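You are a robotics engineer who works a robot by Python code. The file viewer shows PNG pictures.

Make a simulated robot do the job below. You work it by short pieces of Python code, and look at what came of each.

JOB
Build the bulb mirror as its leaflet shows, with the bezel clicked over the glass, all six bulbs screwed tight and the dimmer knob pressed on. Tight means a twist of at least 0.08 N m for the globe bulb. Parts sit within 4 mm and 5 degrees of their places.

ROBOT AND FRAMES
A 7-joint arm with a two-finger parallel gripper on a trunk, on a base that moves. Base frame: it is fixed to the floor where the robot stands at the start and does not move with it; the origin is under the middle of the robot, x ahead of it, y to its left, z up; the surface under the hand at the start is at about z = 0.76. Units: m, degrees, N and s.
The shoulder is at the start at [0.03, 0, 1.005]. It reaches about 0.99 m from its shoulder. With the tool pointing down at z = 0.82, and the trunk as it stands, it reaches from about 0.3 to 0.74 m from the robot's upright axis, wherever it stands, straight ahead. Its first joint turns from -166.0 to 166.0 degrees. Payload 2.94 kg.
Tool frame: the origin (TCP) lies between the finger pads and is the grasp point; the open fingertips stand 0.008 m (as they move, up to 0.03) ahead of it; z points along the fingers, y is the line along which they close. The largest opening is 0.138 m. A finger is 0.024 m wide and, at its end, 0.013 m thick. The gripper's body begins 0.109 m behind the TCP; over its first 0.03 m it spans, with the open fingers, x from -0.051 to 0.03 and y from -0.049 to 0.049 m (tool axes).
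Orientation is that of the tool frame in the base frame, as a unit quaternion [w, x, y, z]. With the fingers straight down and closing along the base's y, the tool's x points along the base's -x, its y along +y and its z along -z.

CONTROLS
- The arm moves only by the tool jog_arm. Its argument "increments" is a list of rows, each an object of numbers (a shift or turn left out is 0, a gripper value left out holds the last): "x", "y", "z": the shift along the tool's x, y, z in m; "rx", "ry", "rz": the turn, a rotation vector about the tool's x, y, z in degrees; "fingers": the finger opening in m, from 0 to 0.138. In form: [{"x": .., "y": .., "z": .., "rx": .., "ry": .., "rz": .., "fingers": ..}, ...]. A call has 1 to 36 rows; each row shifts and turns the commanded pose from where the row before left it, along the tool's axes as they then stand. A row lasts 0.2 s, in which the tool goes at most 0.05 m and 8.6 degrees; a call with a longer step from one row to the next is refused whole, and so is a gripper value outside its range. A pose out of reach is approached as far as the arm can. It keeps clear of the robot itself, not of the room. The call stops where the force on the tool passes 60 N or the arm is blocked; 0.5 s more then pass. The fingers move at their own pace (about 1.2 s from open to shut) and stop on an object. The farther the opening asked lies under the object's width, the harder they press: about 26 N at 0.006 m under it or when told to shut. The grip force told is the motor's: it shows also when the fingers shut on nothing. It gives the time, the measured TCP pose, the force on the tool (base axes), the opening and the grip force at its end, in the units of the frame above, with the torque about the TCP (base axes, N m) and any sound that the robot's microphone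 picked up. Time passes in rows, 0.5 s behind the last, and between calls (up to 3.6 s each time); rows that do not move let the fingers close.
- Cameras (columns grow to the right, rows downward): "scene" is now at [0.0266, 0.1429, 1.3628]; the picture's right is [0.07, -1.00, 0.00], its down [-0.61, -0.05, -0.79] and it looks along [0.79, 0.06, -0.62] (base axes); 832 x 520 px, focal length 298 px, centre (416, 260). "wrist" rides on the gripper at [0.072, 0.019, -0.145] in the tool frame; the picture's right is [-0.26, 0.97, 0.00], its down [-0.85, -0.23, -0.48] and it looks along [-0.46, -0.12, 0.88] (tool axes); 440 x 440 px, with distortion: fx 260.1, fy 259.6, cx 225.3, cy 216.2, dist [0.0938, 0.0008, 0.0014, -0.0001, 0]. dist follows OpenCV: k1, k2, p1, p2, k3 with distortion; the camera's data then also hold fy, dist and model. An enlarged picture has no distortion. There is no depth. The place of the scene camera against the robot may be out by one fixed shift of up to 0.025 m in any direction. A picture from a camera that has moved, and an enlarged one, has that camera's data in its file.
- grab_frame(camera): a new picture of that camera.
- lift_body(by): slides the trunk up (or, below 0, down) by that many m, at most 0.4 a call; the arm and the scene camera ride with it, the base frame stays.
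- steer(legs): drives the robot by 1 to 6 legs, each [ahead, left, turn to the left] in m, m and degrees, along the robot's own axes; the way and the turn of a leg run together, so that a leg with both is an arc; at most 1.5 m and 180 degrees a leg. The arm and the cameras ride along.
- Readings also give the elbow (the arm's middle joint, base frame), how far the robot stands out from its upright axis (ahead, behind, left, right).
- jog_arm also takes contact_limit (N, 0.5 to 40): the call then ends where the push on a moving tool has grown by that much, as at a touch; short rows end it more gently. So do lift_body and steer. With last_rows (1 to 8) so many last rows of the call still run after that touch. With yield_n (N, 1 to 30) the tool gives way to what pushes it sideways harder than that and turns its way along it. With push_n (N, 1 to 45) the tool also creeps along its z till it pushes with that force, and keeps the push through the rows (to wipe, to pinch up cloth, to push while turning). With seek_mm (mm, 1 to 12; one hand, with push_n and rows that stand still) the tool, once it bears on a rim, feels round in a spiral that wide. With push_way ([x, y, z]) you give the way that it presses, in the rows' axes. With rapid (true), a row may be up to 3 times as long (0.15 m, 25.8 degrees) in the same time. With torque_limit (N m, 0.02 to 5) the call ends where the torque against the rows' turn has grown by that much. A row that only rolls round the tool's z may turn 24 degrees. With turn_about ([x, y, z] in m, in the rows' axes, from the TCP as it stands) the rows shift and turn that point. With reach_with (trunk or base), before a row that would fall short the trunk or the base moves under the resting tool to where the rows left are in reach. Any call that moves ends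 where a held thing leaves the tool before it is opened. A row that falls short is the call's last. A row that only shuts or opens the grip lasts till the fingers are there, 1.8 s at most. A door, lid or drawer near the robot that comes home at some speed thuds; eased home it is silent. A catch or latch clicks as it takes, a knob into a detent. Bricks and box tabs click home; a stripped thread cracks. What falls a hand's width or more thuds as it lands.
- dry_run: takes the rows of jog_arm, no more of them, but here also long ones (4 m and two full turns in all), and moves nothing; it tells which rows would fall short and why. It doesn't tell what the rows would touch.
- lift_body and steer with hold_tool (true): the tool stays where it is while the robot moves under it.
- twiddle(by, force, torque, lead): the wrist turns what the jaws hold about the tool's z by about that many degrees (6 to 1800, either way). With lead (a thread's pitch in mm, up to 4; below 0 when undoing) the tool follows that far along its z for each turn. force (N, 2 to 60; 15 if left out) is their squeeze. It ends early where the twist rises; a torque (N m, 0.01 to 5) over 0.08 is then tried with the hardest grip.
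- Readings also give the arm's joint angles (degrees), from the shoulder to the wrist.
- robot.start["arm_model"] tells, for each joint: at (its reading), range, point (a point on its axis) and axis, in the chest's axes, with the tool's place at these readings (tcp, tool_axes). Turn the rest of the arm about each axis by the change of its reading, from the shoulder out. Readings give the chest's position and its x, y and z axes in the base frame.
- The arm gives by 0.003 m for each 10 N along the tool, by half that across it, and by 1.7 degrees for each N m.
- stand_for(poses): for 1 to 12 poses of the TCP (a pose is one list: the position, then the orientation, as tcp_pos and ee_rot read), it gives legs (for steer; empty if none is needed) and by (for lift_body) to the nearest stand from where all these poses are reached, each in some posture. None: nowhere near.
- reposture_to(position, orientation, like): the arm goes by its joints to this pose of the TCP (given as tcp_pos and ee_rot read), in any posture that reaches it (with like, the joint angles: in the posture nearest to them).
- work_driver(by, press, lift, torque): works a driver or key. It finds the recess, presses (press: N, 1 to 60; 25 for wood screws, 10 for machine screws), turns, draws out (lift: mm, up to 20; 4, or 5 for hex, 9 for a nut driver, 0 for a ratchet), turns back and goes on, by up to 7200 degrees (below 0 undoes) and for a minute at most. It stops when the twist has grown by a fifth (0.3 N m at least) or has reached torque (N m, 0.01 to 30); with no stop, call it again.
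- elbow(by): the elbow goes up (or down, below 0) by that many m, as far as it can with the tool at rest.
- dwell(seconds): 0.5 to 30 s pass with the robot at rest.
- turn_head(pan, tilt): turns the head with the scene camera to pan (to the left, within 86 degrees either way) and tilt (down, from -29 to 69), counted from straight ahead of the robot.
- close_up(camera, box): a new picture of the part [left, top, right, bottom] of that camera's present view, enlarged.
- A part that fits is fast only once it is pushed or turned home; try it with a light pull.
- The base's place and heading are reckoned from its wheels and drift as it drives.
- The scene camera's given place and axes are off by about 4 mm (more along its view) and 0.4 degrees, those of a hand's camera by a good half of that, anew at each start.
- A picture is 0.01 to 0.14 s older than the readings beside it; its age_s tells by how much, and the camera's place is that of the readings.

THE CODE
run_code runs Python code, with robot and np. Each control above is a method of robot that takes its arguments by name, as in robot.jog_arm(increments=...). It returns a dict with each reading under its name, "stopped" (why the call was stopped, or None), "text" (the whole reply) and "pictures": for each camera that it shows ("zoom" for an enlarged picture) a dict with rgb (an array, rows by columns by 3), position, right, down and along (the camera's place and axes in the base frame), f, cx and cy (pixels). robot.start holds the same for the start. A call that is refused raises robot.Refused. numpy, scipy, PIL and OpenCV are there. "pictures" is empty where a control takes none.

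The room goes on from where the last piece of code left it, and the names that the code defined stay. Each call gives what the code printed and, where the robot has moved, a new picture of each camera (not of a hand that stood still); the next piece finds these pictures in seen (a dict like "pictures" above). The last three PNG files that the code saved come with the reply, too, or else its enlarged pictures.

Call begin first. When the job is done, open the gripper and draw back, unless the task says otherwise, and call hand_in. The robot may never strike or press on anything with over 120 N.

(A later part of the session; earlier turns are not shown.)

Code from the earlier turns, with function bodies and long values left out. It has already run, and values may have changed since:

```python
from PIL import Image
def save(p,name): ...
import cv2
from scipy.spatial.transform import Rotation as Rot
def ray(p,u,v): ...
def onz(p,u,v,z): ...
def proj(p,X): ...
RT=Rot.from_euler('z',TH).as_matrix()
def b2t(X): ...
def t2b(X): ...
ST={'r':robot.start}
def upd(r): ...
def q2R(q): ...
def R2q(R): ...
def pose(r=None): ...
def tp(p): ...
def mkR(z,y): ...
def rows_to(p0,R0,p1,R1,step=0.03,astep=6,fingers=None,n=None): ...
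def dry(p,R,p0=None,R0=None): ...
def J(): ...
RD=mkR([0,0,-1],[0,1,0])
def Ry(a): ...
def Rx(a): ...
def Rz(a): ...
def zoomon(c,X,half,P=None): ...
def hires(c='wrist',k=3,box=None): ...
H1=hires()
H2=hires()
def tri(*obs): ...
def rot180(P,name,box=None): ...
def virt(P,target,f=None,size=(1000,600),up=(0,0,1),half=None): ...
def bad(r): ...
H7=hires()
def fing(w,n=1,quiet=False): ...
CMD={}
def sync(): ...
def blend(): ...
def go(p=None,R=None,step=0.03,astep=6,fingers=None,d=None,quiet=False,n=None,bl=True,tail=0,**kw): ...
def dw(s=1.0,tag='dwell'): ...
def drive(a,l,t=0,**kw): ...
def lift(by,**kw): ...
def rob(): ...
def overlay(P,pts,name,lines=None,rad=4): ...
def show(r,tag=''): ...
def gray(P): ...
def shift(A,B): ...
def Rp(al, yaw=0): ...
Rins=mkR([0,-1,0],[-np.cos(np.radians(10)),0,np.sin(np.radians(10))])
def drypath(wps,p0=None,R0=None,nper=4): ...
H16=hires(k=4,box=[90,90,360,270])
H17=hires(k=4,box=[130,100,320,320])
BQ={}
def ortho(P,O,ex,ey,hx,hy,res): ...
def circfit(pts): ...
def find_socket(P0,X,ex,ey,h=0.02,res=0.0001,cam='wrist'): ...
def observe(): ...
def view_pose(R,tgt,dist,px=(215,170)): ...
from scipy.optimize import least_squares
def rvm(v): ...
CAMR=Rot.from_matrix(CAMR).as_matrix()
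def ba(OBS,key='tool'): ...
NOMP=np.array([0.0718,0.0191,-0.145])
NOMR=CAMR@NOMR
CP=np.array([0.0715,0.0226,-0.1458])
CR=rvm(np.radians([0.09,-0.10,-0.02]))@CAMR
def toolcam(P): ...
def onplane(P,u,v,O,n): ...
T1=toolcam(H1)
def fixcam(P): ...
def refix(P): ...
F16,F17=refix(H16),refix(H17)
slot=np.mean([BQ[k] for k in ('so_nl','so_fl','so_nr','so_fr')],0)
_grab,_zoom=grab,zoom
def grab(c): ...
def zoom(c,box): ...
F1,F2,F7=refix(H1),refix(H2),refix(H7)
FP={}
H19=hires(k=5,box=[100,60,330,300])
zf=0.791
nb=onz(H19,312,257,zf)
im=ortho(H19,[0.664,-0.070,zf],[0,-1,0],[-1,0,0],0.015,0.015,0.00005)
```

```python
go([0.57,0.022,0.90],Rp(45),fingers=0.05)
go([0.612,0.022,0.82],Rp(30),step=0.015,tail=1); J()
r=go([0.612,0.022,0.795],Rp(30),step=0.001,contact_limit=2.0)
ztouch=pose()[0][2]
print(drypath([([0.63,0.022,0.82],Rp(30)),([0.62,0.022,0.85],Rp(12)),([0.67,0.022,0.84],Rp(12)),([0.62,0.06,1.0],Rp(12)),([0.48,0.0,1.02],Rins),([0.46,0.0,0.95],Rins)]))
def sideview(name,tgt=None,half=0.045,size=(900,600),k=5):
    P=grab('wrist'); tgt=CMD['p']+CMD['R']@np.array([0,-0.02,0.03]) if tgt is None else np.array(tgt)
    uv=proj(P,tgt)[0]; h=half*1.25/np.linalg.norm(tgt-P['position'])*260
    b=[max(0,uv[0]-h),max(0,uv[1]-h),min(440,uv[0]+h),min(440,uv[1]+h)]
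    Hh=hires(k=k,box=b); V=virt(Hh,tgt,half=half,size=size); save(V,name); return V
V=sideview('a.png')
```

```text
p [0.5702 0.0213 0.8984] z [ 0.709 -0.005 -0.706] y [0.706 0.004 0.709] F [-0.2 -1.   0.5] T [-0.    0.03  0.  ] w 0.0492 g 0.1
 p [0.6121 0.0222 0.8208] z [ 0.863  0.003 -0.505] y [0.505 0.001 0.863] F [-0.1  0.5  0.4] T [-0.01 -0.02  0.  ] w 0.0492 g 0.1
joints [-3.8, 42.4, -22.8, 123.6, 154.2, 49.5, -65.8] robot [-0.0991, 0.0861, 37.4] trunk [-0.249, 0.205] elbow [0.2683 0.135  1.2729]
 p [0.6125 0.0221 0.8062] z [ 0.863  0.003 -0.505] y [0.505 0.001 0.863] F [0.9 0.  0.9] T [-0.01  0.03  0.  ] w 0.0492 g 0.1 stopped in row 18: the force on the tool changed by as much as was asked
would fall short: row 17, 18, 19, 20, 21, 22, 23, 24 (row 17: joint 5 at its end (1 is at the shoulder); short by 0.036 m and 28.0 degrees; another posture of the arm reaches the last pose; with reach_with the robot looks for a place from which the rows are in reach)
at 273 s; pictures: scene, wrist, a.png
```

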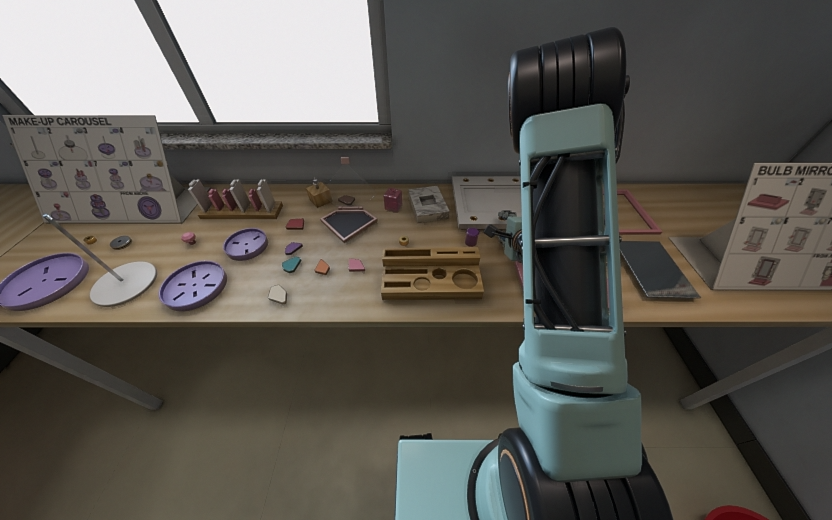

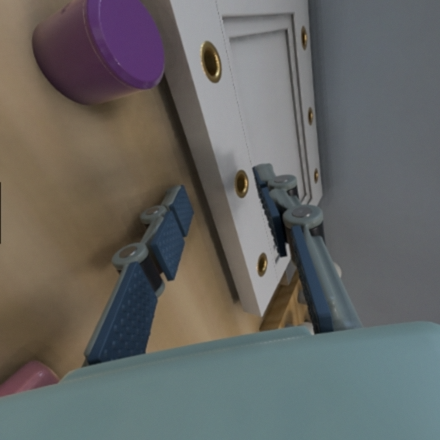

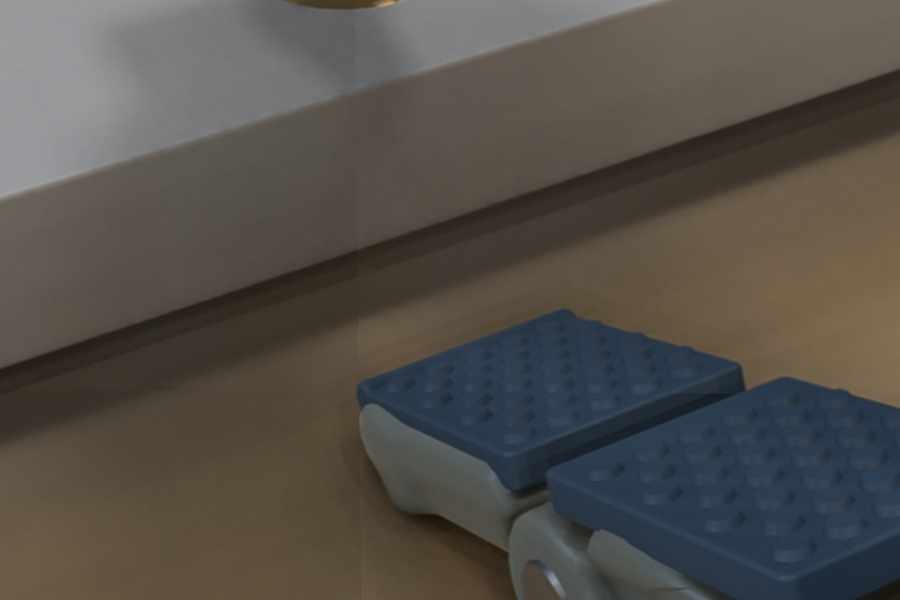

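```python
go(d=[-0.01,0,0.02],step=0.01,quiet=True)
go([0.58,0.022,0.98],Rp(30),quiet=True); J()
def repost(p,R,like=None):
    kw=dict(position=[float(x) for x in t2b(p)],orientation=R2q(RT@R))
    if like is not None: kw['like']=[float(x) for x in like]
    r=upd(robot.reposture_to(**kw)); CMD['p'],CMD['R'],CMD['n']=np.array(p,float),R,2; blend(); show(r,'repost'); J(); return r
j=np.array(ST['r']['joint angles']); like=j.copy(); like[4]=j[4]-180; like[5]=-j[5]; like[6]=j[6]+180; print(like)
repost([0.58,0.022,0.98],Rp(30),like)
PATH=[([0.612,0.022,0.81],Rp(30)),([0.62,0.022,0.85],Rp(12)),([0.67,0.022,0.84],Rp(12)),([0.62,0.06,1.0],Rp(12)),([0.48,0.0,1.02],Rins),([0.46,0.0,0.95],Rins)]
print(drypath(PATH))
```

```text
joints [-5.1, 14.5, -24.8, 128.9, 137.2, 29.2, -55.4] robot [-0.0991, 0.0861, 37.4] trunk [-0.248, 0.205] elbow [0.1226 0.129  1.3688]
[ -5.1  14.5 -24.8 128.9 -42.8 -29.2 124.6]
repost p [0.5804 0.022  0.9792] z [ 0.866 -0.002 -0.5  ] y [0.5   0.002 0.866] F [-0.6  0.6  0.2] T [-0.01  0.02  0.03] w 0.0492 g 0.0
joints [-4.0, 14.3, -23.4, 128.9, -42.2, -28.9, 123.8] robot [-0.0991, 0.0861, 37.4] trunk [-0.248, 0.205] elbow [0.121  0.1249 1.3699]
every row is in reach
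at 281 s; pictures: scene, wrist
```

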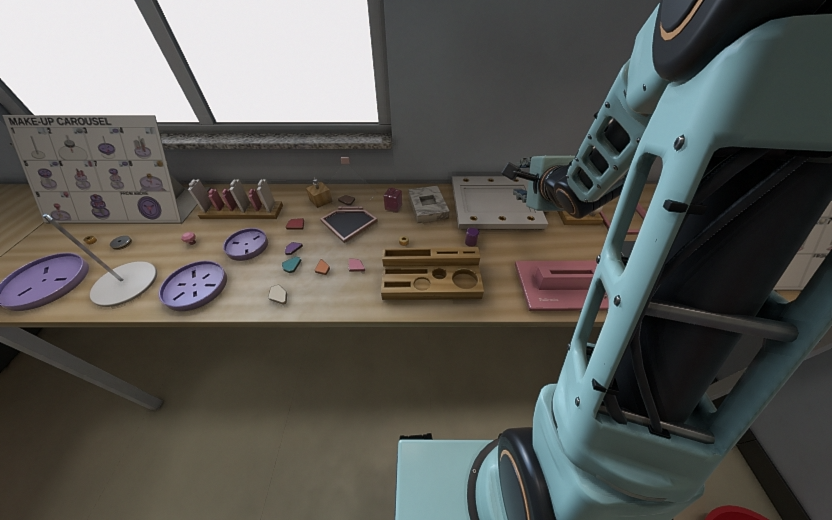

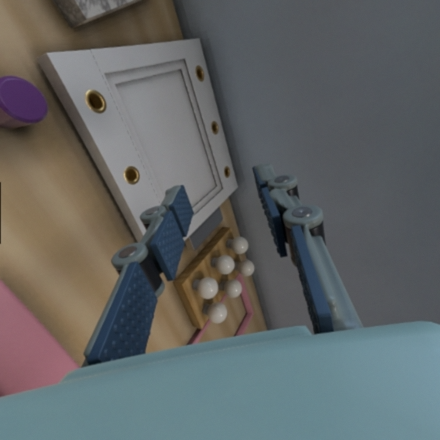

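```python
go([0.60,0.022,0.86],Rp(35),quiet=True)
go([0.623,0.022,0.815],Rp(35),step=0.01,tail=1,quiet=True)
r=go([0.623,0.022,0.795],Rp(35),step=0.001,contact_limit=1.5)
def meanF(n=4):
    r=upd(robot.jog_arm(increments=[{}]*n)); return np.array(r['mean force'])@RT
print(meanF())
for i in range(14):
    r=go(d=[0.001,0,0],bl=False,tail=3,quiet=True); F=np.array(r['mean force'])@RT
    print(pose()[0],F.round(1))
    if F[0]<-2.5: break
V=sideview('a.png')
```

```text
p [0.6232 0.0228 0.8055] z [ 0.82  -0.    -0.572] y [ 0.572 -0.001  0.82 ] F [-0.2 -1.   0. ] T [-0.01 -0.    0.02] w 0.0492 g 0.0 stopped in row 12: the force on the tool changed by as much as was asked
[ 0.414  -0.0033  0.32  ]
[0.6249 0.0223 0.8057] [0.1 0.2 0.1]
[0.6266 0.0236 0.8064] [0.  0.1 0. ]
[0.6266 0.0221 0.8065] [ 0.2 -0.1  0.3]
[0.6285 0.0222 0.8065] [-0.3 -0.1 -0.1]
[0.6285 0.0222 0.8065] [-0.1  0.3 -0. ]
[0.6296 0.0224 0.8059] [ 0.1 -0.2 -0.4]
[0.6296 0.0224 0.8059] [0.1 0.  0.2]
[0.6302 0.022  0.8056] [ 0.4 -0.1  0.1]
[0.6319 0.0216 0.8068] [-0.1  0.2  0.1]
[0.6326 0.0218 0.8062] [ 0.4 -0.3 -0. ]
[0.6342 0.0226 0.8065] [-0.  -0.2 -0.1]
[0.6352 0.0224 0.8061] [ 0.   0.3 -0.5]
[0.6358 0.0214 0.807 ] [-0.2  0.4  0.4]
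[0.636  0.0214 0.8071] [-1.7  0.   0.5]
at 300 s; pictures: scene, wrist, a.png
```

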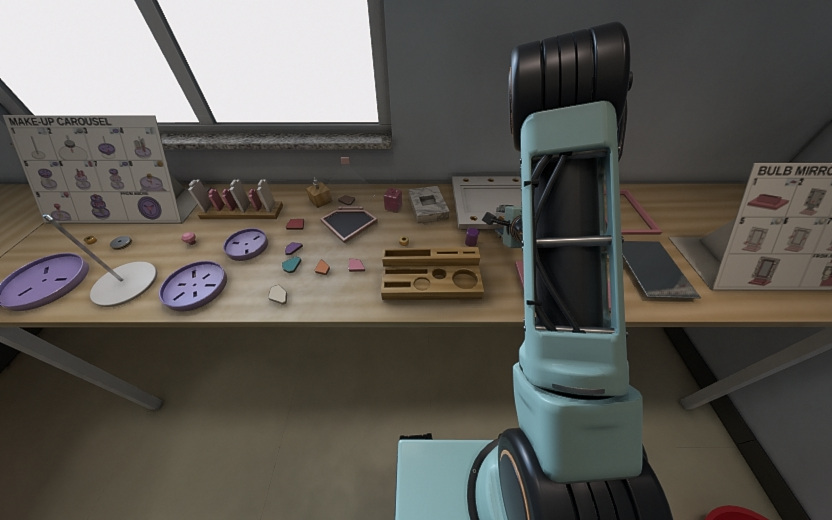

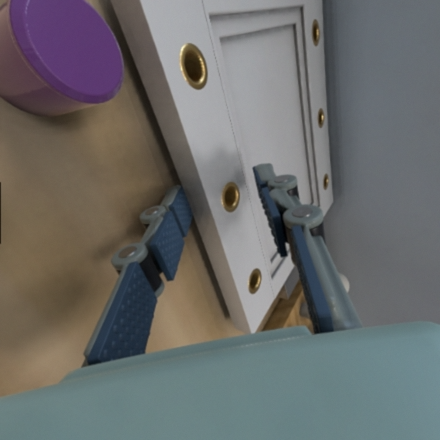

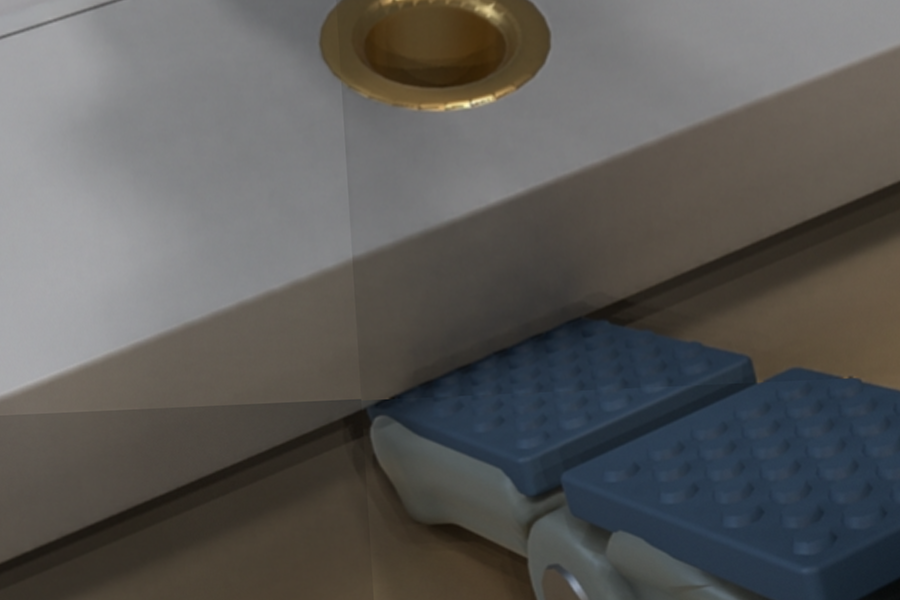

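```python
for i in range(3):
    r=go(d=[0.0002,0,0.003],step=0.001,bl=False,tail=3)
dw(3)
V=sideview('a.png')
```

```text
p [0.6372 0.0235 0.8083] z [ 0.818  0.001 -0.575] y [ 0.575 -0.001  0.818] F [-0.5  0.1 -1.9] T [ 0.09  0.03 -0.01] w 0.0499 g 1.3 Fmean [-0.5   0.38 -2.25]
 p [0.6366 0.0224 0.81  ] z [ 0.818  0.001 -0.575] y [ 0.575 -0.001  0.818] F [-1.8 -0.1 -2.3] T [-0.05  0.05  0.01] w 0.0499 g 1.0 Fmean [-0.49  0.11 -2.16]
 p [0.6383 0.022  0.8145] z [ 0.818  0.001 -0.575] y [ 0.575 -0.001  0.818] F [-0.8 -0.5 -1.9] T [ 0.02  0.04 -0.03] w 0.0499 g 1.1 Fmean [-0.65 -0.42 -2.27]
dwell p [0.6385 0.022  0.8144] z [ 0.818  0.001 -0.575] y [ 0.575 -0.001  0.818] F [ 0.7  0.2 -2.1] T [-0.04  0.    0.  ] w 0.0499 g 1.8 Fmean [-0.38 -0.19 -2.22]
at 308 s; pictures: scene, wrist, a.png
```

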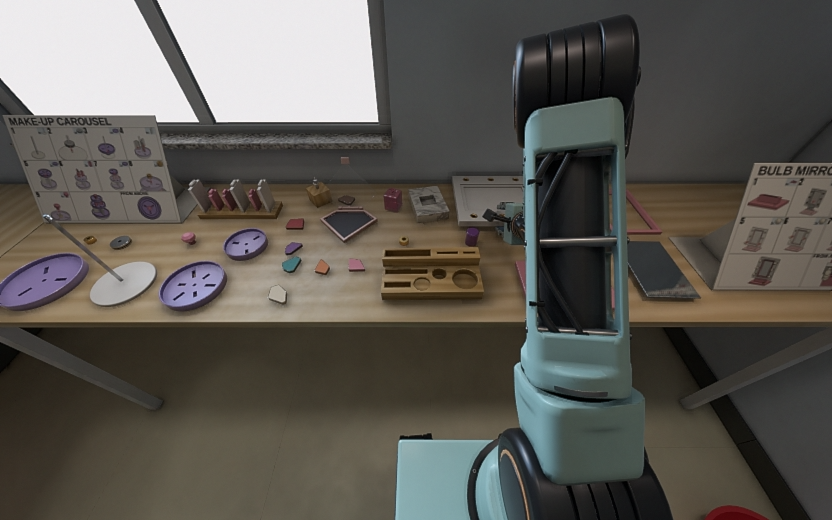

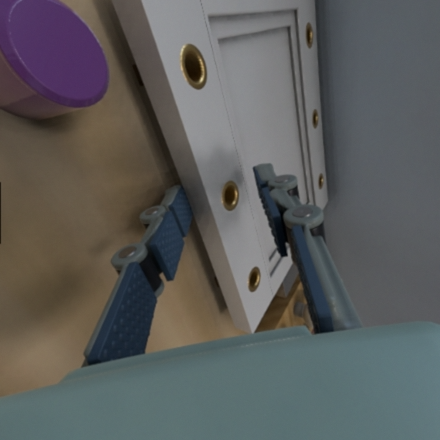

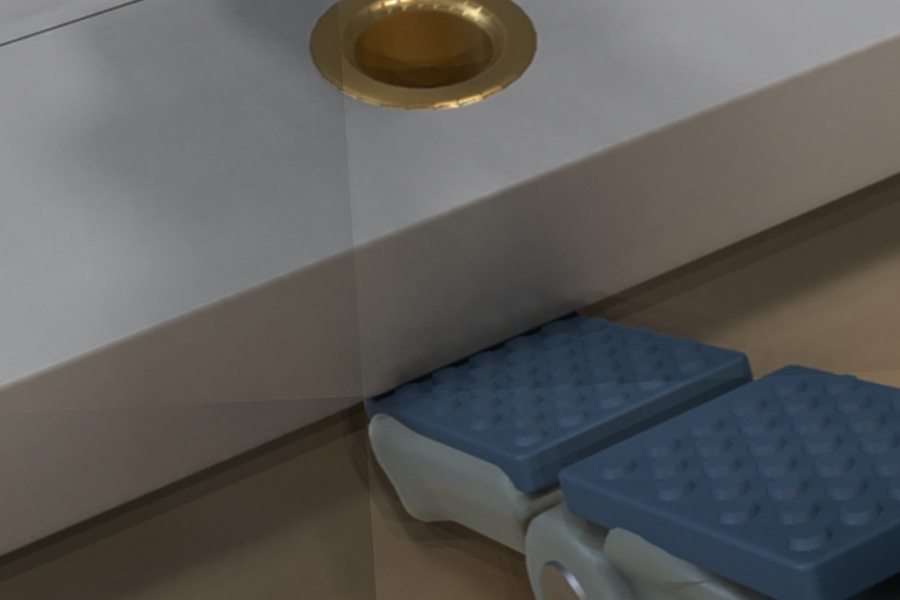

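```python
cT=np.array([0,-0.025,0.023]); c0=CMD['p']+CMD['R']@cT; piv=np.array([0.88,c0[1],0.772]); Lr=np.linalg.norm(c0-piv); th0=np.degrees(np.arcsin((c0[2]-piv[2])/Lr)); print(c0,th0)
def hookpose(th,al,extra=0):
    c=piv+(Lr-extra)*np.array([-np.cos(np.radians(th)),0,np.sin(np.radians(th))]); R=Rp(al); return c-R@cT,R
for th,al,ex in ((4,31,0.0005),(6,27,0.001),(8,23,0.0015),(10,19,0.002),(12,17,0.0025)):
    p,R=hookpose(th,al,ex); go(p,R,step=0.003,astep=1.5,tail=3,bl=False)
V=sideview('a.png'); J()
```

```text
[0.6424 0.0228 0.7808] 2.130027345951915
 p [0.6372 0.0219 0.821 ] z [ 0.855  0.001 -0.519] y [0.519 0.001 0.855] F [-1.2 -0.1 -3.4] T [-0.04  0.05  0.03] w 0.0499 g 1.3 Fmean [-0.51  0.16 -2.54]
 p [0.6349 0.0216 0.8285] z [ 0.89   0.001 -0.456] y [0.456 0.001 0.89 ] F [ 0.4 -0.  -2.4] T [0.   0.02 0.01] w 0.0499 g 1.1 Fmean [-0.28  0.26 -2.32]
 p [0.6343 0.0241 0.8372] z [ 0.919 -0.    -0.394] y [ 0.394 -0.001  0.919] F [-0.1 -0.1  0.1] T [ 0.01 -0.01  0.  ] w 0.0498 g 0.1 Fmean [-0.2  -0.19  0.34]
 p [0.6342 0.0219 0.8429] z [ 0.943  0.002 -0.333] y [0.333 0.003 0.943] F [-0.6 -0.3  0.1] T [ 0.02 -0.    0.  ] w 0.0498 g 0.2 Fmean [0.27 0.26 0.  ]
 p [0.6353 0.0218 0.8528] z [ 0.954  0.001 -0.301] y [0.301 0.    0.954] F [-0.1 -0.5 -0.8] T [0.02 0.01 0.01] w 0.0498 g 0.0 Fmean [-0.   -0.16 -0.26]
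joints [-4.2, 46.5, -23.0, 123.0, -18.0, -64.5, 110.5] robot [-0.0991, 0.0861, 37.4] trunk [-0.249, 0.205] elbow [0.2869 0.1382 1.2529]
at 314 s; pictures: scene, wrist, a.png
```

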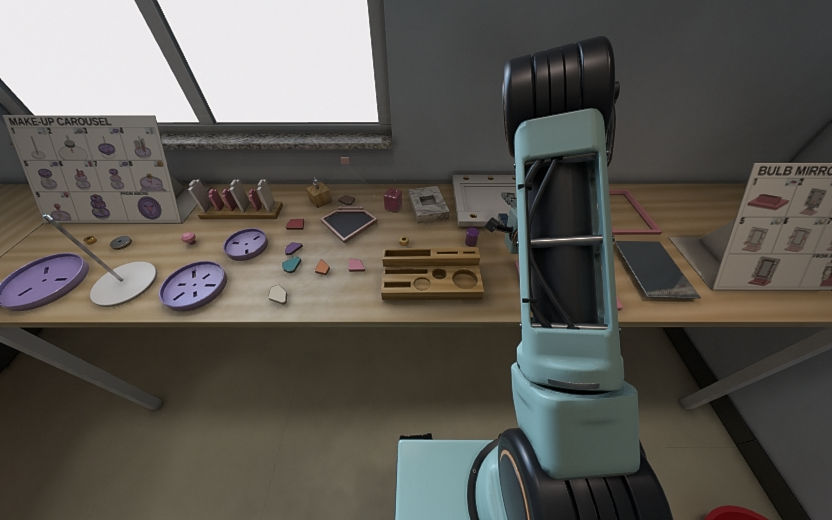

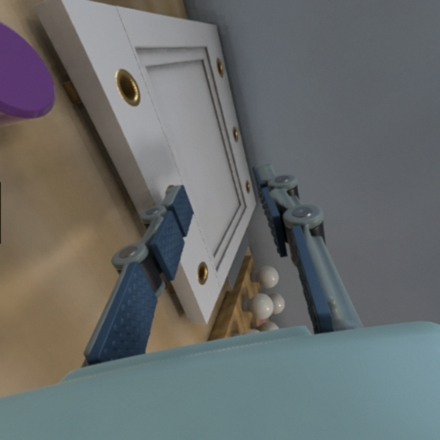

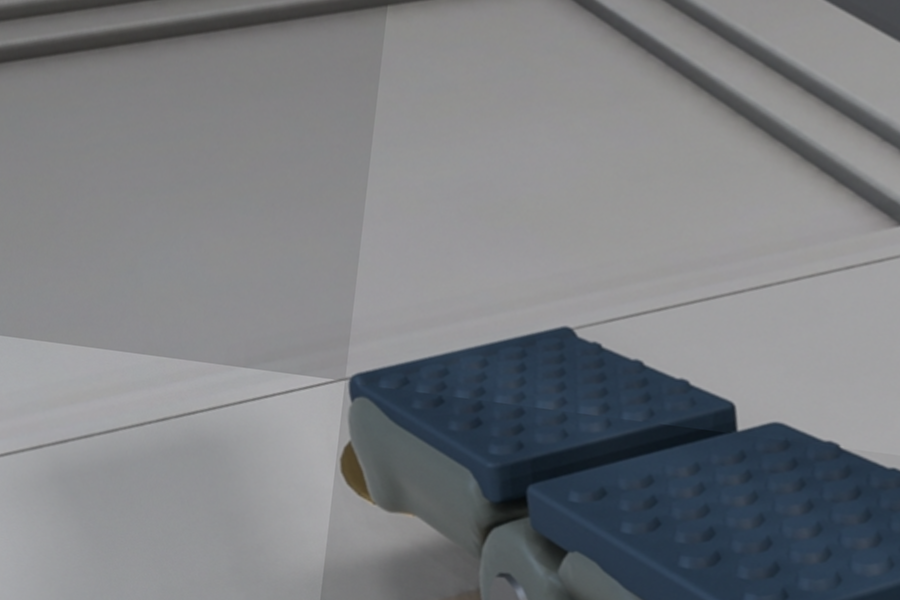

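```python
go([0.60,0.022,0.88],Rp(45),quiet=True); go([0.62,0.0,0.90],Rp(45,15),fingers=0.138,tail=5,quiet=True)
FO=np.array([0.7662,0.0153,0.791])
SOCK=[FO+np.array([sx*0.1018,sy*0.0855,0]) for sx in (-1,1) for sy in (-1,0,1)]
ims=observe()
Z=hires(k=2); save(virt(Z,[0.74,0.0,0.78],half=0.24,size=(900,600)),'a.png')
```

```text
[(0, [11.2, -0.4], np.float64(11.3)), (1, [11.8, -0.4], np.float64(11.3)), (3, [11.3, -2.0], np.float64(11.2)), (4, [12.0, -1.9], np.float64(11.3))]
at 317 s; pictures: scene, wrist, a.png
```

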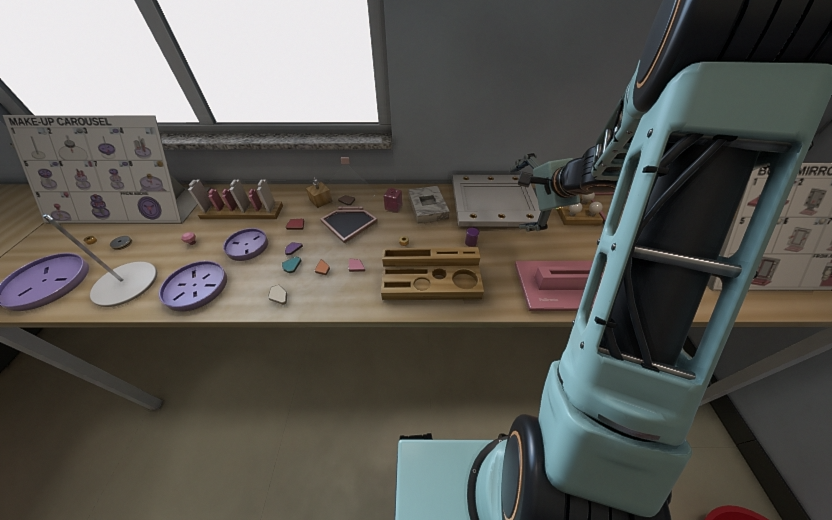

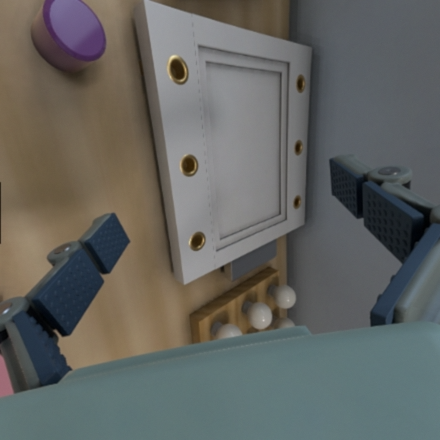

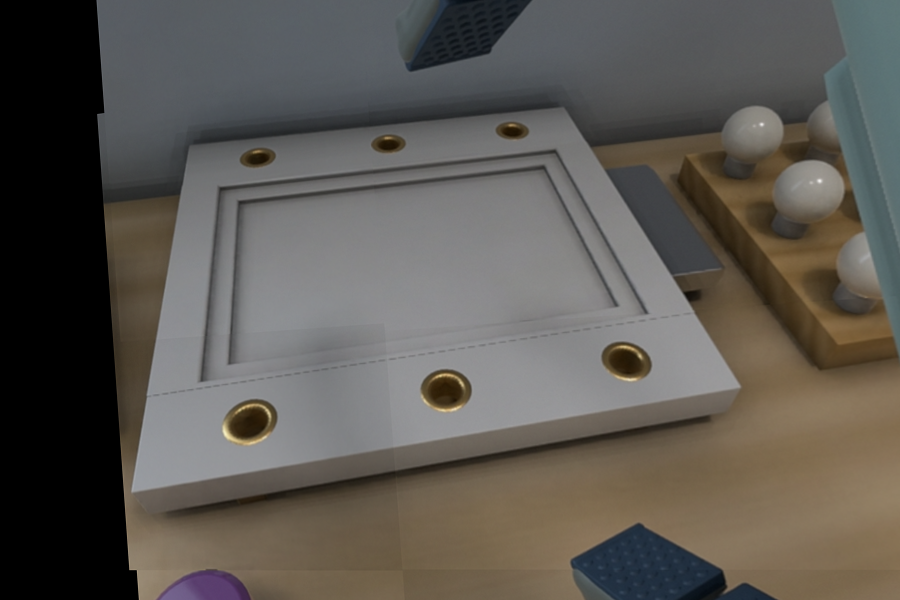

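```python
go([0.60,0.022,0.87],Rp(40),fingers=0.055,quiet=True,tail=3)
go([0.625,0.022,0.815],Rp(27),step=0.01,tail=1,quiet=True)
r=go([0.625,0.022,0.795],Rp(27),step=0.001,contact_limit=1.5)
go(d=[0.010,0,0],step=0.002,bl=False,tail=2)
for i in range(22):
    r=go(d=[0.002,0,0],step=0.001,bl=False,tail=2,quiet=True); F=np.array(r['mean force'])@RT
    print(pose()[0],F.round(1),r['grip_width'])
    if F[0]<-7: break
V=sideview('a.png')
```

```text
p [0.6249 0.0226 0.8079] z [ 0.889  0.006 -0.458] y [0.458 0.002 0.889] F [-0.  -0.4  0.2] T [0.   0.02 0.01] w 0.0551 g 0.0 stopped in row 10: the force on the tool changed by as much as was asked
 p [0.6357 0.0215 0.809 ] z [ 0.888  0.005 -0.459] y [0.459 0.002 0.888] F [ 0.6 -0.4  0.3] T [-0.02 -0.02 -0.03] w 0.0551 g 0.0 Fmean [-0.41  0.27  0.8 ]
[0.636  0.0221 0.8071] [ 0.  -0.3  0.4] 0.0551
[0.6379 0.0217 0.8073] [-0.   0.1 -0. ] 0.0551
[0.6398 0.0216 0.8064] [-0.5 -0.4  0.2] 0.0551
[0.6428 0.0216 0.8083] [0.1 0.1 0. ] 0.0551
[0.6431 0.0216 0.8084] [-1.8  0.1  0.3] 0.0551
[0.6466 0.0224 0.8093] [-1.3 -0.1 -1.1] 0.0559
[0.6471 0.0222 0.8085] [-1.1  0.1 -2.2] 0.0559
[0.6487 0.0214 0.8066] [-1.2  0.1 -1. ] 0.0559
[0.6504 0.0217 0.8078] [-2.6  0.1 -0.3] 0.0559
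[0.6527 0.0218 0.8084] [-4.3 -1.1 -0. ] 0.0559
[0.6555 0.0218 0.8093] [-2.6 -0.4 -2.8] 0.0563
[0.6591 0.022  0.8082] [-2.7 -0.2 -2.4] 0.0563
[0.6604 0.0232 0.8076] [-2.9 -0.3 -1.3] 0.0556
[0.663  0.0217 0.8067] [-3.5  0.2 -1.8] 0.0562
[0.6642 0.0218 0.8081] [-2.8  0.2 -2.6] 0.0562
[0.6663 0.0214 0.8073] [-3.1 -0.1 -2.1] 0.0562
[0.669  0.0225 0.8093] [-2.8 -0.8 -2.1] 0.0562
[0.67   0.0226 0.8077] [-3.1 -0.3 -2.2] 0.0562
[0.6722 0.0226 0.8073] [-2.9 -0.1 -2.3] 0.0562
[0.6754 0.0218 0.8078] [-2.5  0.5 -2.6] 0.0562
[0.6785 0.0221 0.8083] [-0.9 -0.3 -2.4] 0.0557
[0.6804 0.0228 0.8083] [-1.2 -0.1 -2.2] 0.0557
at 344 s; pictures: scene, wrist, a.png
```

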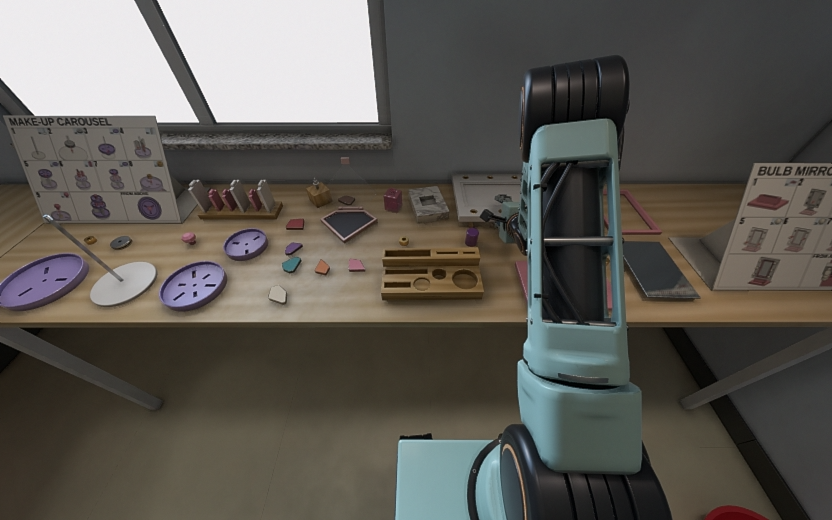

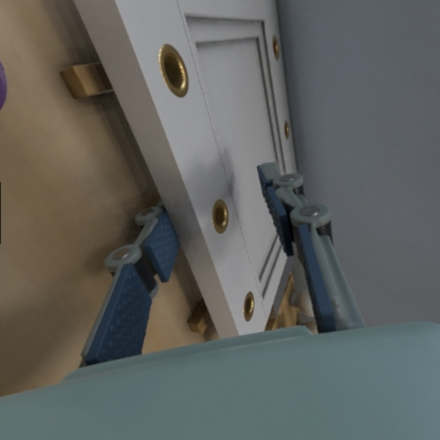

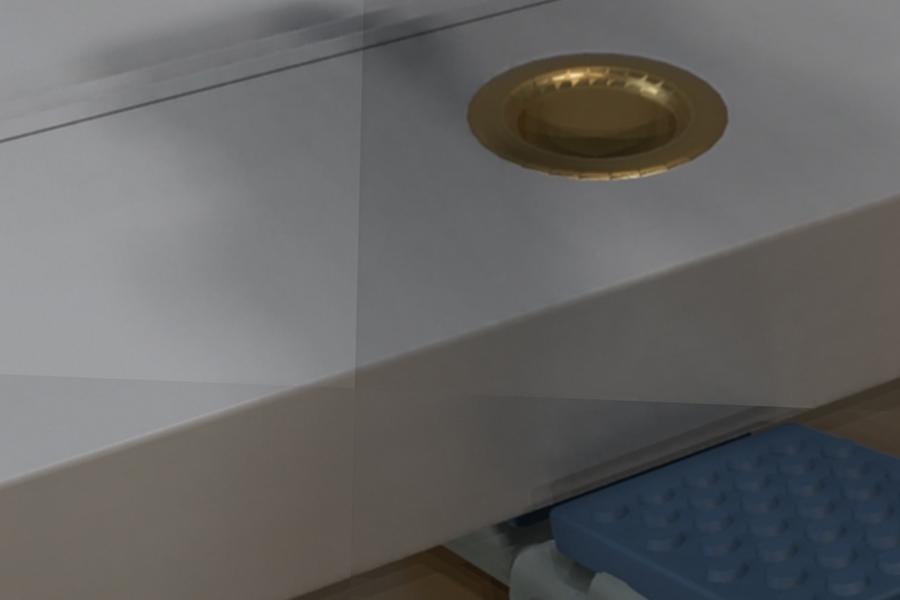

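```python
def Epos(th):
    t=np.radians(th); a=(0.034-0.02*np.sin(t))/np.cos(t)
    return np.array([0.881,CMD['p'][1],0.772])-(0.2515-a)*np.array([np.cos(t),0,-np.sin(t)])
cT=np.array([0,-0.0275,-0.004]); c0=CMD['p']+CMD['R']@cT; print(c0,Epos(3.5)); dE=c0-Epos(3.5); dE[2]=0
for th,al in ((5.5,25),(8,23),(10.5,21),(13,19),(15,17.5),(17,16)):
    R=Rp(al); p=Epos(th)+dE-R@cT
    r=go(p,R,step=0.003,astep=1.5,tail=3,bl=False)
    if r['mean force'][2]>-1.0: print('lost?'); break
V=sideview('a.png',half=0.07)
```

```text
[0.6627 0.0226 0.7853] [0.6627 0.0226 0.7853]
 p [0.6789 0.0213 0.8174] z [ 0.906 -0.005 -0.424] y [ 0.424 -0.003  0.906] F [-1.5 -0.3 -2.3] T [-0.02  0.    0.06] w 0.0557 g 1.1 Fmean [-0.55 -0.01 -1.9 ]
 p [0.6784 0.0215 0.8283] z [ 0.92  -0.005 -0.392] y [ 0.392 -0.001  0.92 ] F [-1.  -0.9 -1.3] T [-0.02 -0.05  0.01] w 0.0557 g 1.0 Fmean [-0.54 -0.71 -2.06]
 p [0.6791 0.022  0.8367] z [ 0.934 -0.005 -0.357] y [ 0.357 -0.001  0.934] F [-0.   0.9 -1.9] T [-0.01 -0.01 -0.04] w 0.0557 g 0.5 Fmean [ 0.76  0.33 -2.15]
 p [0.6795 0.022  0.8461] z [ 0.946 -0.003 -0.323] y [ 0.323 -0.003  0.946] F [-0.7  0.2 -1.2] T [0.   0.   0.02] w 0.0557 g 1.2 Fmean [ 0.03  0.51 -2.16]
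 p [0.6793 0.021  0.8539] z [ 0.955 -0.004 -0.298] y [ 0.298 -0.001  0.955] F [-0.3  0.1 -2.7] T [-0.01  0.03  0.  ] w 0.0557 g 1.3 Fmean [-1.   -0.22 -1.91]
 p [0.6814 0.0222 0.8636] z [ 0.961 -0.003 -0.276] y [0.276 0.001 0.961] F [-1.  -0.1 -1.8] T [-0.04  0.06  0.  ] w 0.0557 g 0.9 Fmean [-1.18  0.05 -2.24]
at 353 s; pictures: scene, wrist, a.png
```

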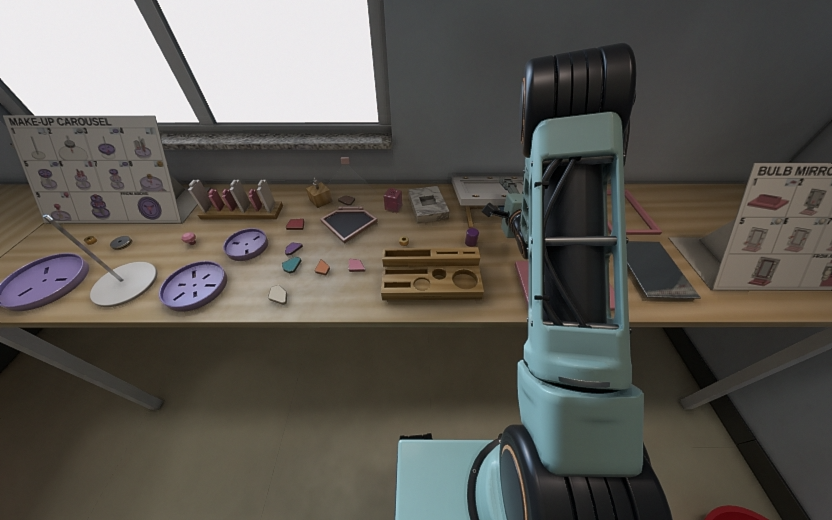

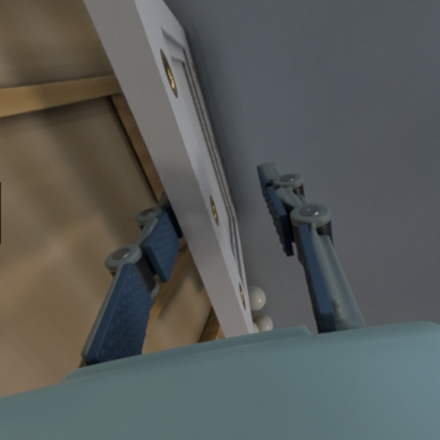

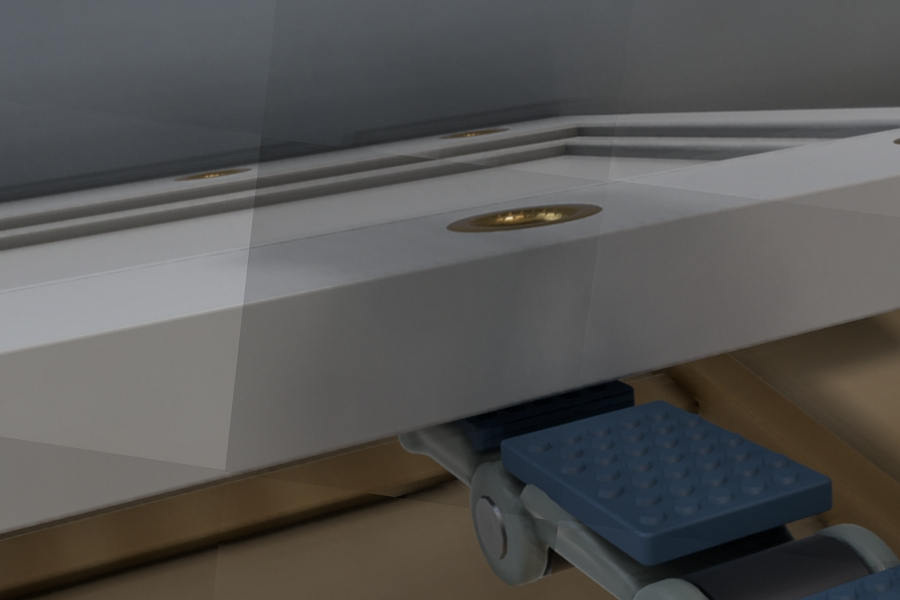

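```python
FW,FH,FT=0.1258,0.130,0.0195
def rect(a,b,z): return [[-a,-b,z],[a,-b,z],[a,b,z],[-a,b,z]]
def circ(c,r,n=24): return [[c[0]+r*np.cos(t),c[1]+r*np.sin(t),c[2]] for t in np.linspace(0,2*np.pi,n,endpoint=False)]
SK={(sx,sy):np.array([sx*0.1019,sy*0.0856,0]) for sx in (-1,1) for sy in (-1,0,1)}
FRAME_LINES=[rect(FW,FH,0),rect(FW,FH,-FT),rect(0.0752,0.1082,0),rect(0.0643,0.0973,-0.0032)]+[circ(s,0.0113) for s in SK.values()]+[[[-.05,-FH,-0.003],[-.05,-FH-.031,-0.003],[.05,-FH-.031,-0.003],[.05,-FH,-0.003]]]
def tf(T,X): return np.asarray(X)@T[1].T+T[0]
def dense(L_,n=12):
    L_=np.array(L_,float); return np.concatenate([np.linspace(L_[i],L_[(i+1)%len(L_)],n if len(L_)<8 else 1,endpoint=False) for i in range(len(L_))])
def draw(P,T,lines,name,pts=()):
    im=np.ascontiguousarray(np.asarray(P['rgb']).astype(np.uint8)).copy()
    for L_ in lines:
        X=tf(T,dense(L_)); ok=(X-P['position'])@P['along']>0.02; uv=proj(P,X)
        for i in range(len(X)):
            j=(i+1)%len(X)
            if ok[i] and ok[j] and np.abs(uv[[i,j]]).max()<5000: cv2.line(im,tuple(np.round(uv[i]*8).astype(int)),tuple(np.round(uv[j]*8).astype(int)),(0,255,255),1,cv2.LINE_AA,3)
    for X in pts:
        uv=proj(P,X)[0]; cv2.circle(im,tuple(np.round(uv*8).astype(int)),32,(0,255,0),1,cv2.LINE_AA,3)
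    if name: Image.fromarray(im).save(name)
    return im
def fitpose(T0,pts=(),lns=(),prior=(0.01,3.0),verbose=True):
    # pts: (P,uv,Xmodel); lns: (P,uv,A,B) pixel lies on model line AB
    def mk(x): return (T0[0]+x[:3],rvm(x[3:])@T0[1])
    pr=np.r_[np.ones(3)*prior[0],np.radians(np.ones(3)*prior[1])]
    def f(x):
        T=mk(x); res=[x/pr]
        for P,uv,X in pts: res.append((proj(P,tf(T,X))[0]-uv)/P['f']/0.0007)
        for P,uv,A,B in lns:
            o,d=ray(P,*uv); n=np.cross(tf(T,A)-o,tf(T,B)-o); res.append([d@n/np.linalg.norm(n)/0.0007])
        return np.concatenate(res)
    s=least_squares(f,np.zeros(6),x_scale=[.001]*3+[.005]*3); T=mk(s.x); sd=np.sqrt(np.diag(np.linalg.inv(s.jac.T@s.jac)))
    if verbose: print('fit: rms',np.sqrt(np.mean(s.fun[6:]**2)).round(2),'shift mm',(s.x[:3]*1000).round(1),'+-',(sd[:3]*1000).round(1),'rot',np.degrees(s.x[3:]).round(2),'+-',np.degrees(sd[3:]).round(2))
    return T
Rf=Ry(17); Ef=Epos(17); Ef[1]=0.0145; TF=(Ef+Rf@np.array([FW,0,FT]),Rf)
NT=([-FW,-1,0],[-FW,1,0]); NL=([-FW,-1,-FT],[-FW,1,-FT])
TF=fitpose(TF,[(V,(524,218),SK[-1,0]),(V,(213,175),SK[1,0]),(V,(477,132),SK[1,-1])],[(V,(0,353),*NT),(V,(900,175),*NT),(V,(0,531),*NL),(V,(900,308),*NL)])
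draw(V,TF,FRAME_LINES,'a.png')
def inhand(T):
    p,R=CMD['p'],CMD['R']; return (R.T@(T[0]-p),R.T@T[1])
Th=inhand(TF); print(Th[0],Th[1],'near lower edge in tool',tf(Th,[-FW,0,-FT]),'far top',tf(TF,[FW,0,0]),'theta',np.degrees(np.arcsin(-TF[1][2,0])))
```

```text
fit: rms 1.17 shift mm [-3.1 -0.1  0.2] +- [0.6 0.3 0.3] rot [0.04 1.03 0.03] +- [0.06 0.06 0.06]
[-0.0078 -0.0109  0.1191] [[ 0.0007  1.     -0.0005]
 [-0.0355  0.0006  0.9994]
 [ 0.9994 -0.0007  0.0355]] near lower edge in tool [-0.0079 -0.0259 -0.0073] far top [0.9111 0.0145 0.78  ] theta 18.031997349267233
at 353 s; pictures: a.png
```

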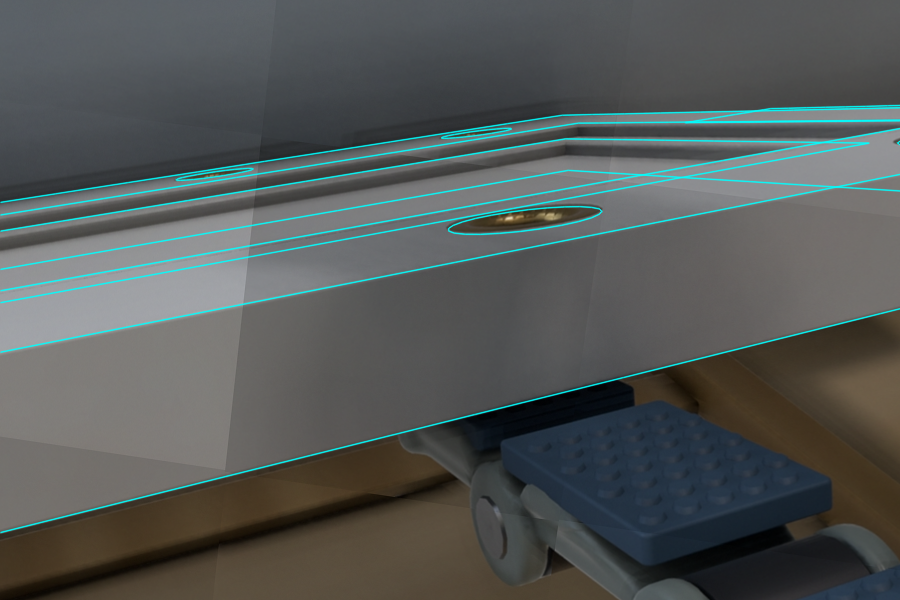

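```python
for w in (0.048,0.041,0.034):
    w0=ST['r']['grip_width']; 
    r=go(CMD['p']-CMD['R'][:,1]*0.0035,fingers=w,n=2,tail=3,bl=False)
e=TF[1][:,0]
for i in range(7):
    r=go(CMD['p']+e*0.01+np.array([0,-0.0014,0]),Rp(17),step=0.002,tail=2,bl=False)
    if np.linalg.norm(r['mean force'])>8: break
V=sideview('a.png',tgt=CMD['p']+CMD['R']@np.array([0,0,-0.02]),half=0.08)
```

```text
p [0.6794 0.0233 0.8594] z [ 0.96  -0.005 -0.279] y [0.279 0.001 0.96 ] F [-0.8 -0.8 -2.1] T [-0.03  0.1  -0.01] w 0.0481 g 1.1 Fmean [-1.25 -0.08 -1.9 ]
 p [0.6788 0.0215 0.8548] z [ 0.962 -0.004 -0.274] y [0.274 0.001 0.962] F [-1.1 -0.1 -1.8] T [-0.03  0.07 -0.01] w 0.0416 g 1.1 Fmean [-1.25 -0.45 -2.76]
 p [0.678  0.0225 0.8519] z [ 0.962 -0.003 -0.274] y [0.274 0.    0.962] F [-1.1 -0.  -2.5] T [0.01 0.08 0.04] w 0.0339 g 1.7 Fmean [-0.18  0.09 -2.58]
 p [0.688  0.0215 0.8504] z [ 0.957 -0.004 -0.29 ] y [ 0.29  -0.001  0.957] F [-1.7  0.1 -1.6] T [-0.01  0.12 -0.02] w 0.0339 g 0.9 Fmean [-2.43  0.23 -1.9 ]
 p [0.6978 0.0193 0.8472] z [ 0.957 -0.007 -0.291] y [ 0.291 -0.001  0.957] F [-1.6 -1.4 -2.4] T [-0.01  0.11  0.01] w 0.0339 g 1.7 Fmean [-1.91  0.13 -2.16]
 p [0.7082 0.0172 0.8445] z [ 0.957 -0.004 -0.29 ] y [ 0.29  -0.001  0.957] F [-2.8 -0.6 -2. ] T [0.01 0.12 0.04] w 0.0339 g 1.7 Fmean [-1.94  0.52 -2.23]
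 p [0.7173 0.0167 0.8408] z [ 0.957 -0.004 -0.29 ] y [ 0.29  -0.001  0.957] F [-2.1  0.1 -3.4] T [0.04 0.11 0.  ] w 0.0339 g 1.6 Fmean [-1.9  -0.5  -2.59]
 p [0.7265 0.0153 0.8374] z [ 0.957 -0.003 -0.291] y [ 0.291 -0.     0.957] F [-4.1  0.3 -3.4] T [0.01 0.16 0.  ] w 0.0344 g 1.6 Fmean [-2.27  0.25 -2.87]
 p [0.7355 0.0136 0.8345] z [ 0.956 -0.004 -0.293] y [0.293 0.    0.956] F [-2.7 -0.6 -3.5] T [0.01 0.14 0.02] w 0.0344 g 2.4 Fmean [-2.74  0.23 -2.56]
 p [0.7454 0.0134 0.8325] z [ 0.956 -0.004 -0.293] y [0.293 0.    0.956] F [-3.1 -0.5 -3.8] T [0.01 0.17 0.  ] w 0.0344 g 1.8 Fmean [-2.89 -0.12 -2.85]
at 368 s; pictures: scene, wrist, a.png
```

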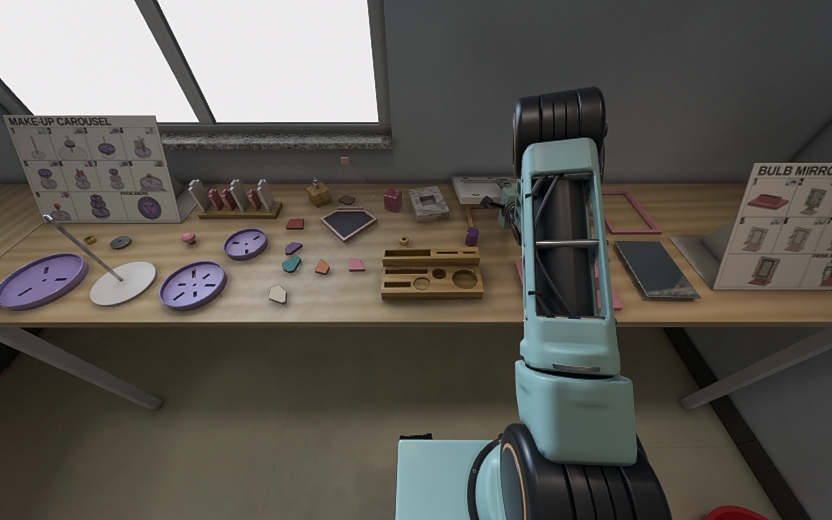

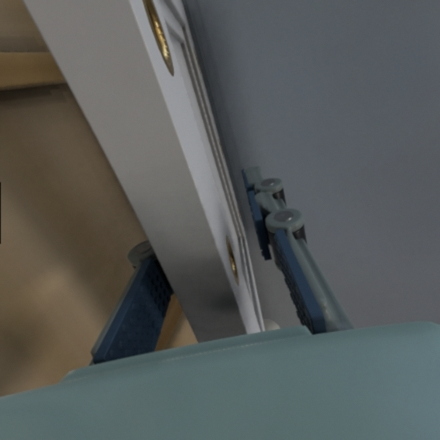

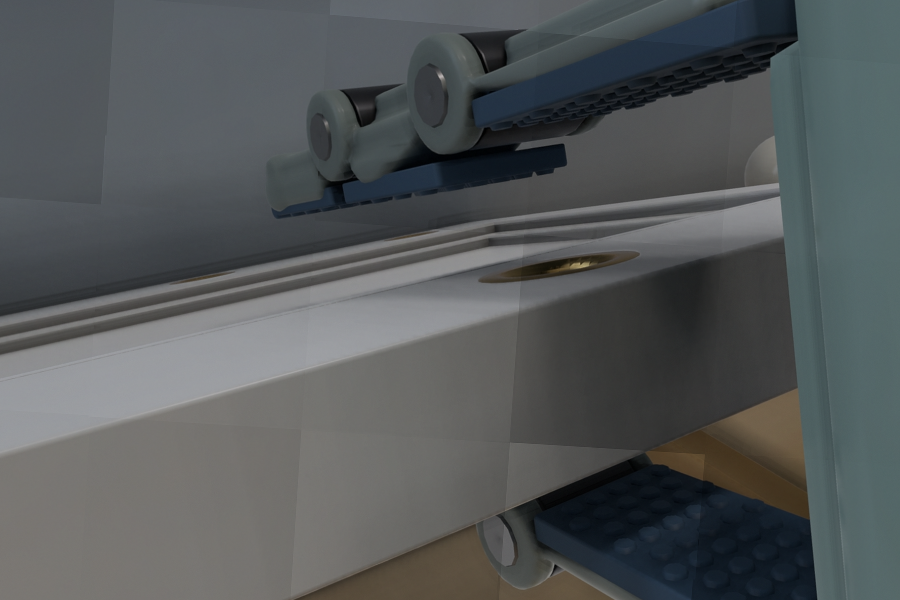

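```python
TF=fitpose(TF,[(V,(560,267),SK[-1,0]),(V,(203,277),SK[1,0]),(V,(413,236),SK[1,-1])],[(V,(0,454),*NT),(V,(780,237),*NT),(V,(295,600),*NL),(V,(798,387),*NL)])
Th=inhand(TF); edge=tf(Th,[-FW,0,-FT]); print(Th[0],Th[1],'edge',edge,'theta',np.degrees(np.arcsin(-TF[1][2,0])))
rem=edge[2]+0.1065; print('remaining',rem)
e=TF[1][:,0]; k=int(np.ceil(rem/0.006))
for i in range(k):
    r=go(CMD['p']+e*rem/k,step=0.0015,tail=2,bl=False)
    if np.linalg.norm(r['mean force'])>8: break
V=sideview('a.png',tgt=CMD['p']+CMD['R']@np.array([0.01,0,-0.03]),half=0.08)
```

```text
fit: rms 0.9 shift mm [-0.9 -1.1 -0.1] +- [0.2 0.2 0.1] rot [-0.15  1.38  0.07] +- [0.05 0.05 0.05]
[0.0008 0.0026 0.0482] [[ 0.0011  1.      0.0023]
 [-0.0422 -0.0023  0.9991]
 [ 0.9991 -0.0012  0.0421]] edge [ 0.0006 -0.0116 -0.0783] theta 19.41577230544629
remaining 0.02820843146266863
 p [0.7513 0.0135 0.8306] z [ 0.956 -0.004 -0.293] y [0.293 0.    0.956] F [-3.8 -0.4 -2.8] T [-0.02  0.18  0.  ] w 0.0344 g 1.9 Fmean [-3.91  0.33 -3.23]
 p [0.7562 0.0139 0.8281] z [ 0.956 -0.006 -0.293] y [ 0.293 -0.     0.956] F [-3.6 -1.2 -3.5] T [-0.01  0.13 -0.03] w 0.0344 g 1.9 Fmean [-3.29 -0.67 -3.47]
 p [0.7623 0.0125 0.8246] z [ 0.956 -0.006 -0.293] y [0.293 0.002 0.956] F [-3.3  0.4 -4.3] T [0.   0.15 0.01] w 0.0344 g 2.4 Fmean [-3.52  0.48 -4.05]
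 p [0.7669 0.0127 0.825 ] z [ 0.956 -0.007 -0.294] y [0.294 0.    0.956] F [-3.7 -0.3 -3.9] T [0.01 0.22 0.02] w 0.0344 g 2.6 Fmean [-3.67  0.01 -4.06]
 p [0.7711 0.0134 0.8218] z [ 0.955 -0.003 -0.296] y [0.296 0.    0.955] F [-4.  -0.9 -4.3] T [-0.02  0.19 -0.01] w 0.0344 g 1.9 Fmean [-3.83  0.06 -3.99]
at 375 s; pictures: scene, wrist, a.png
```

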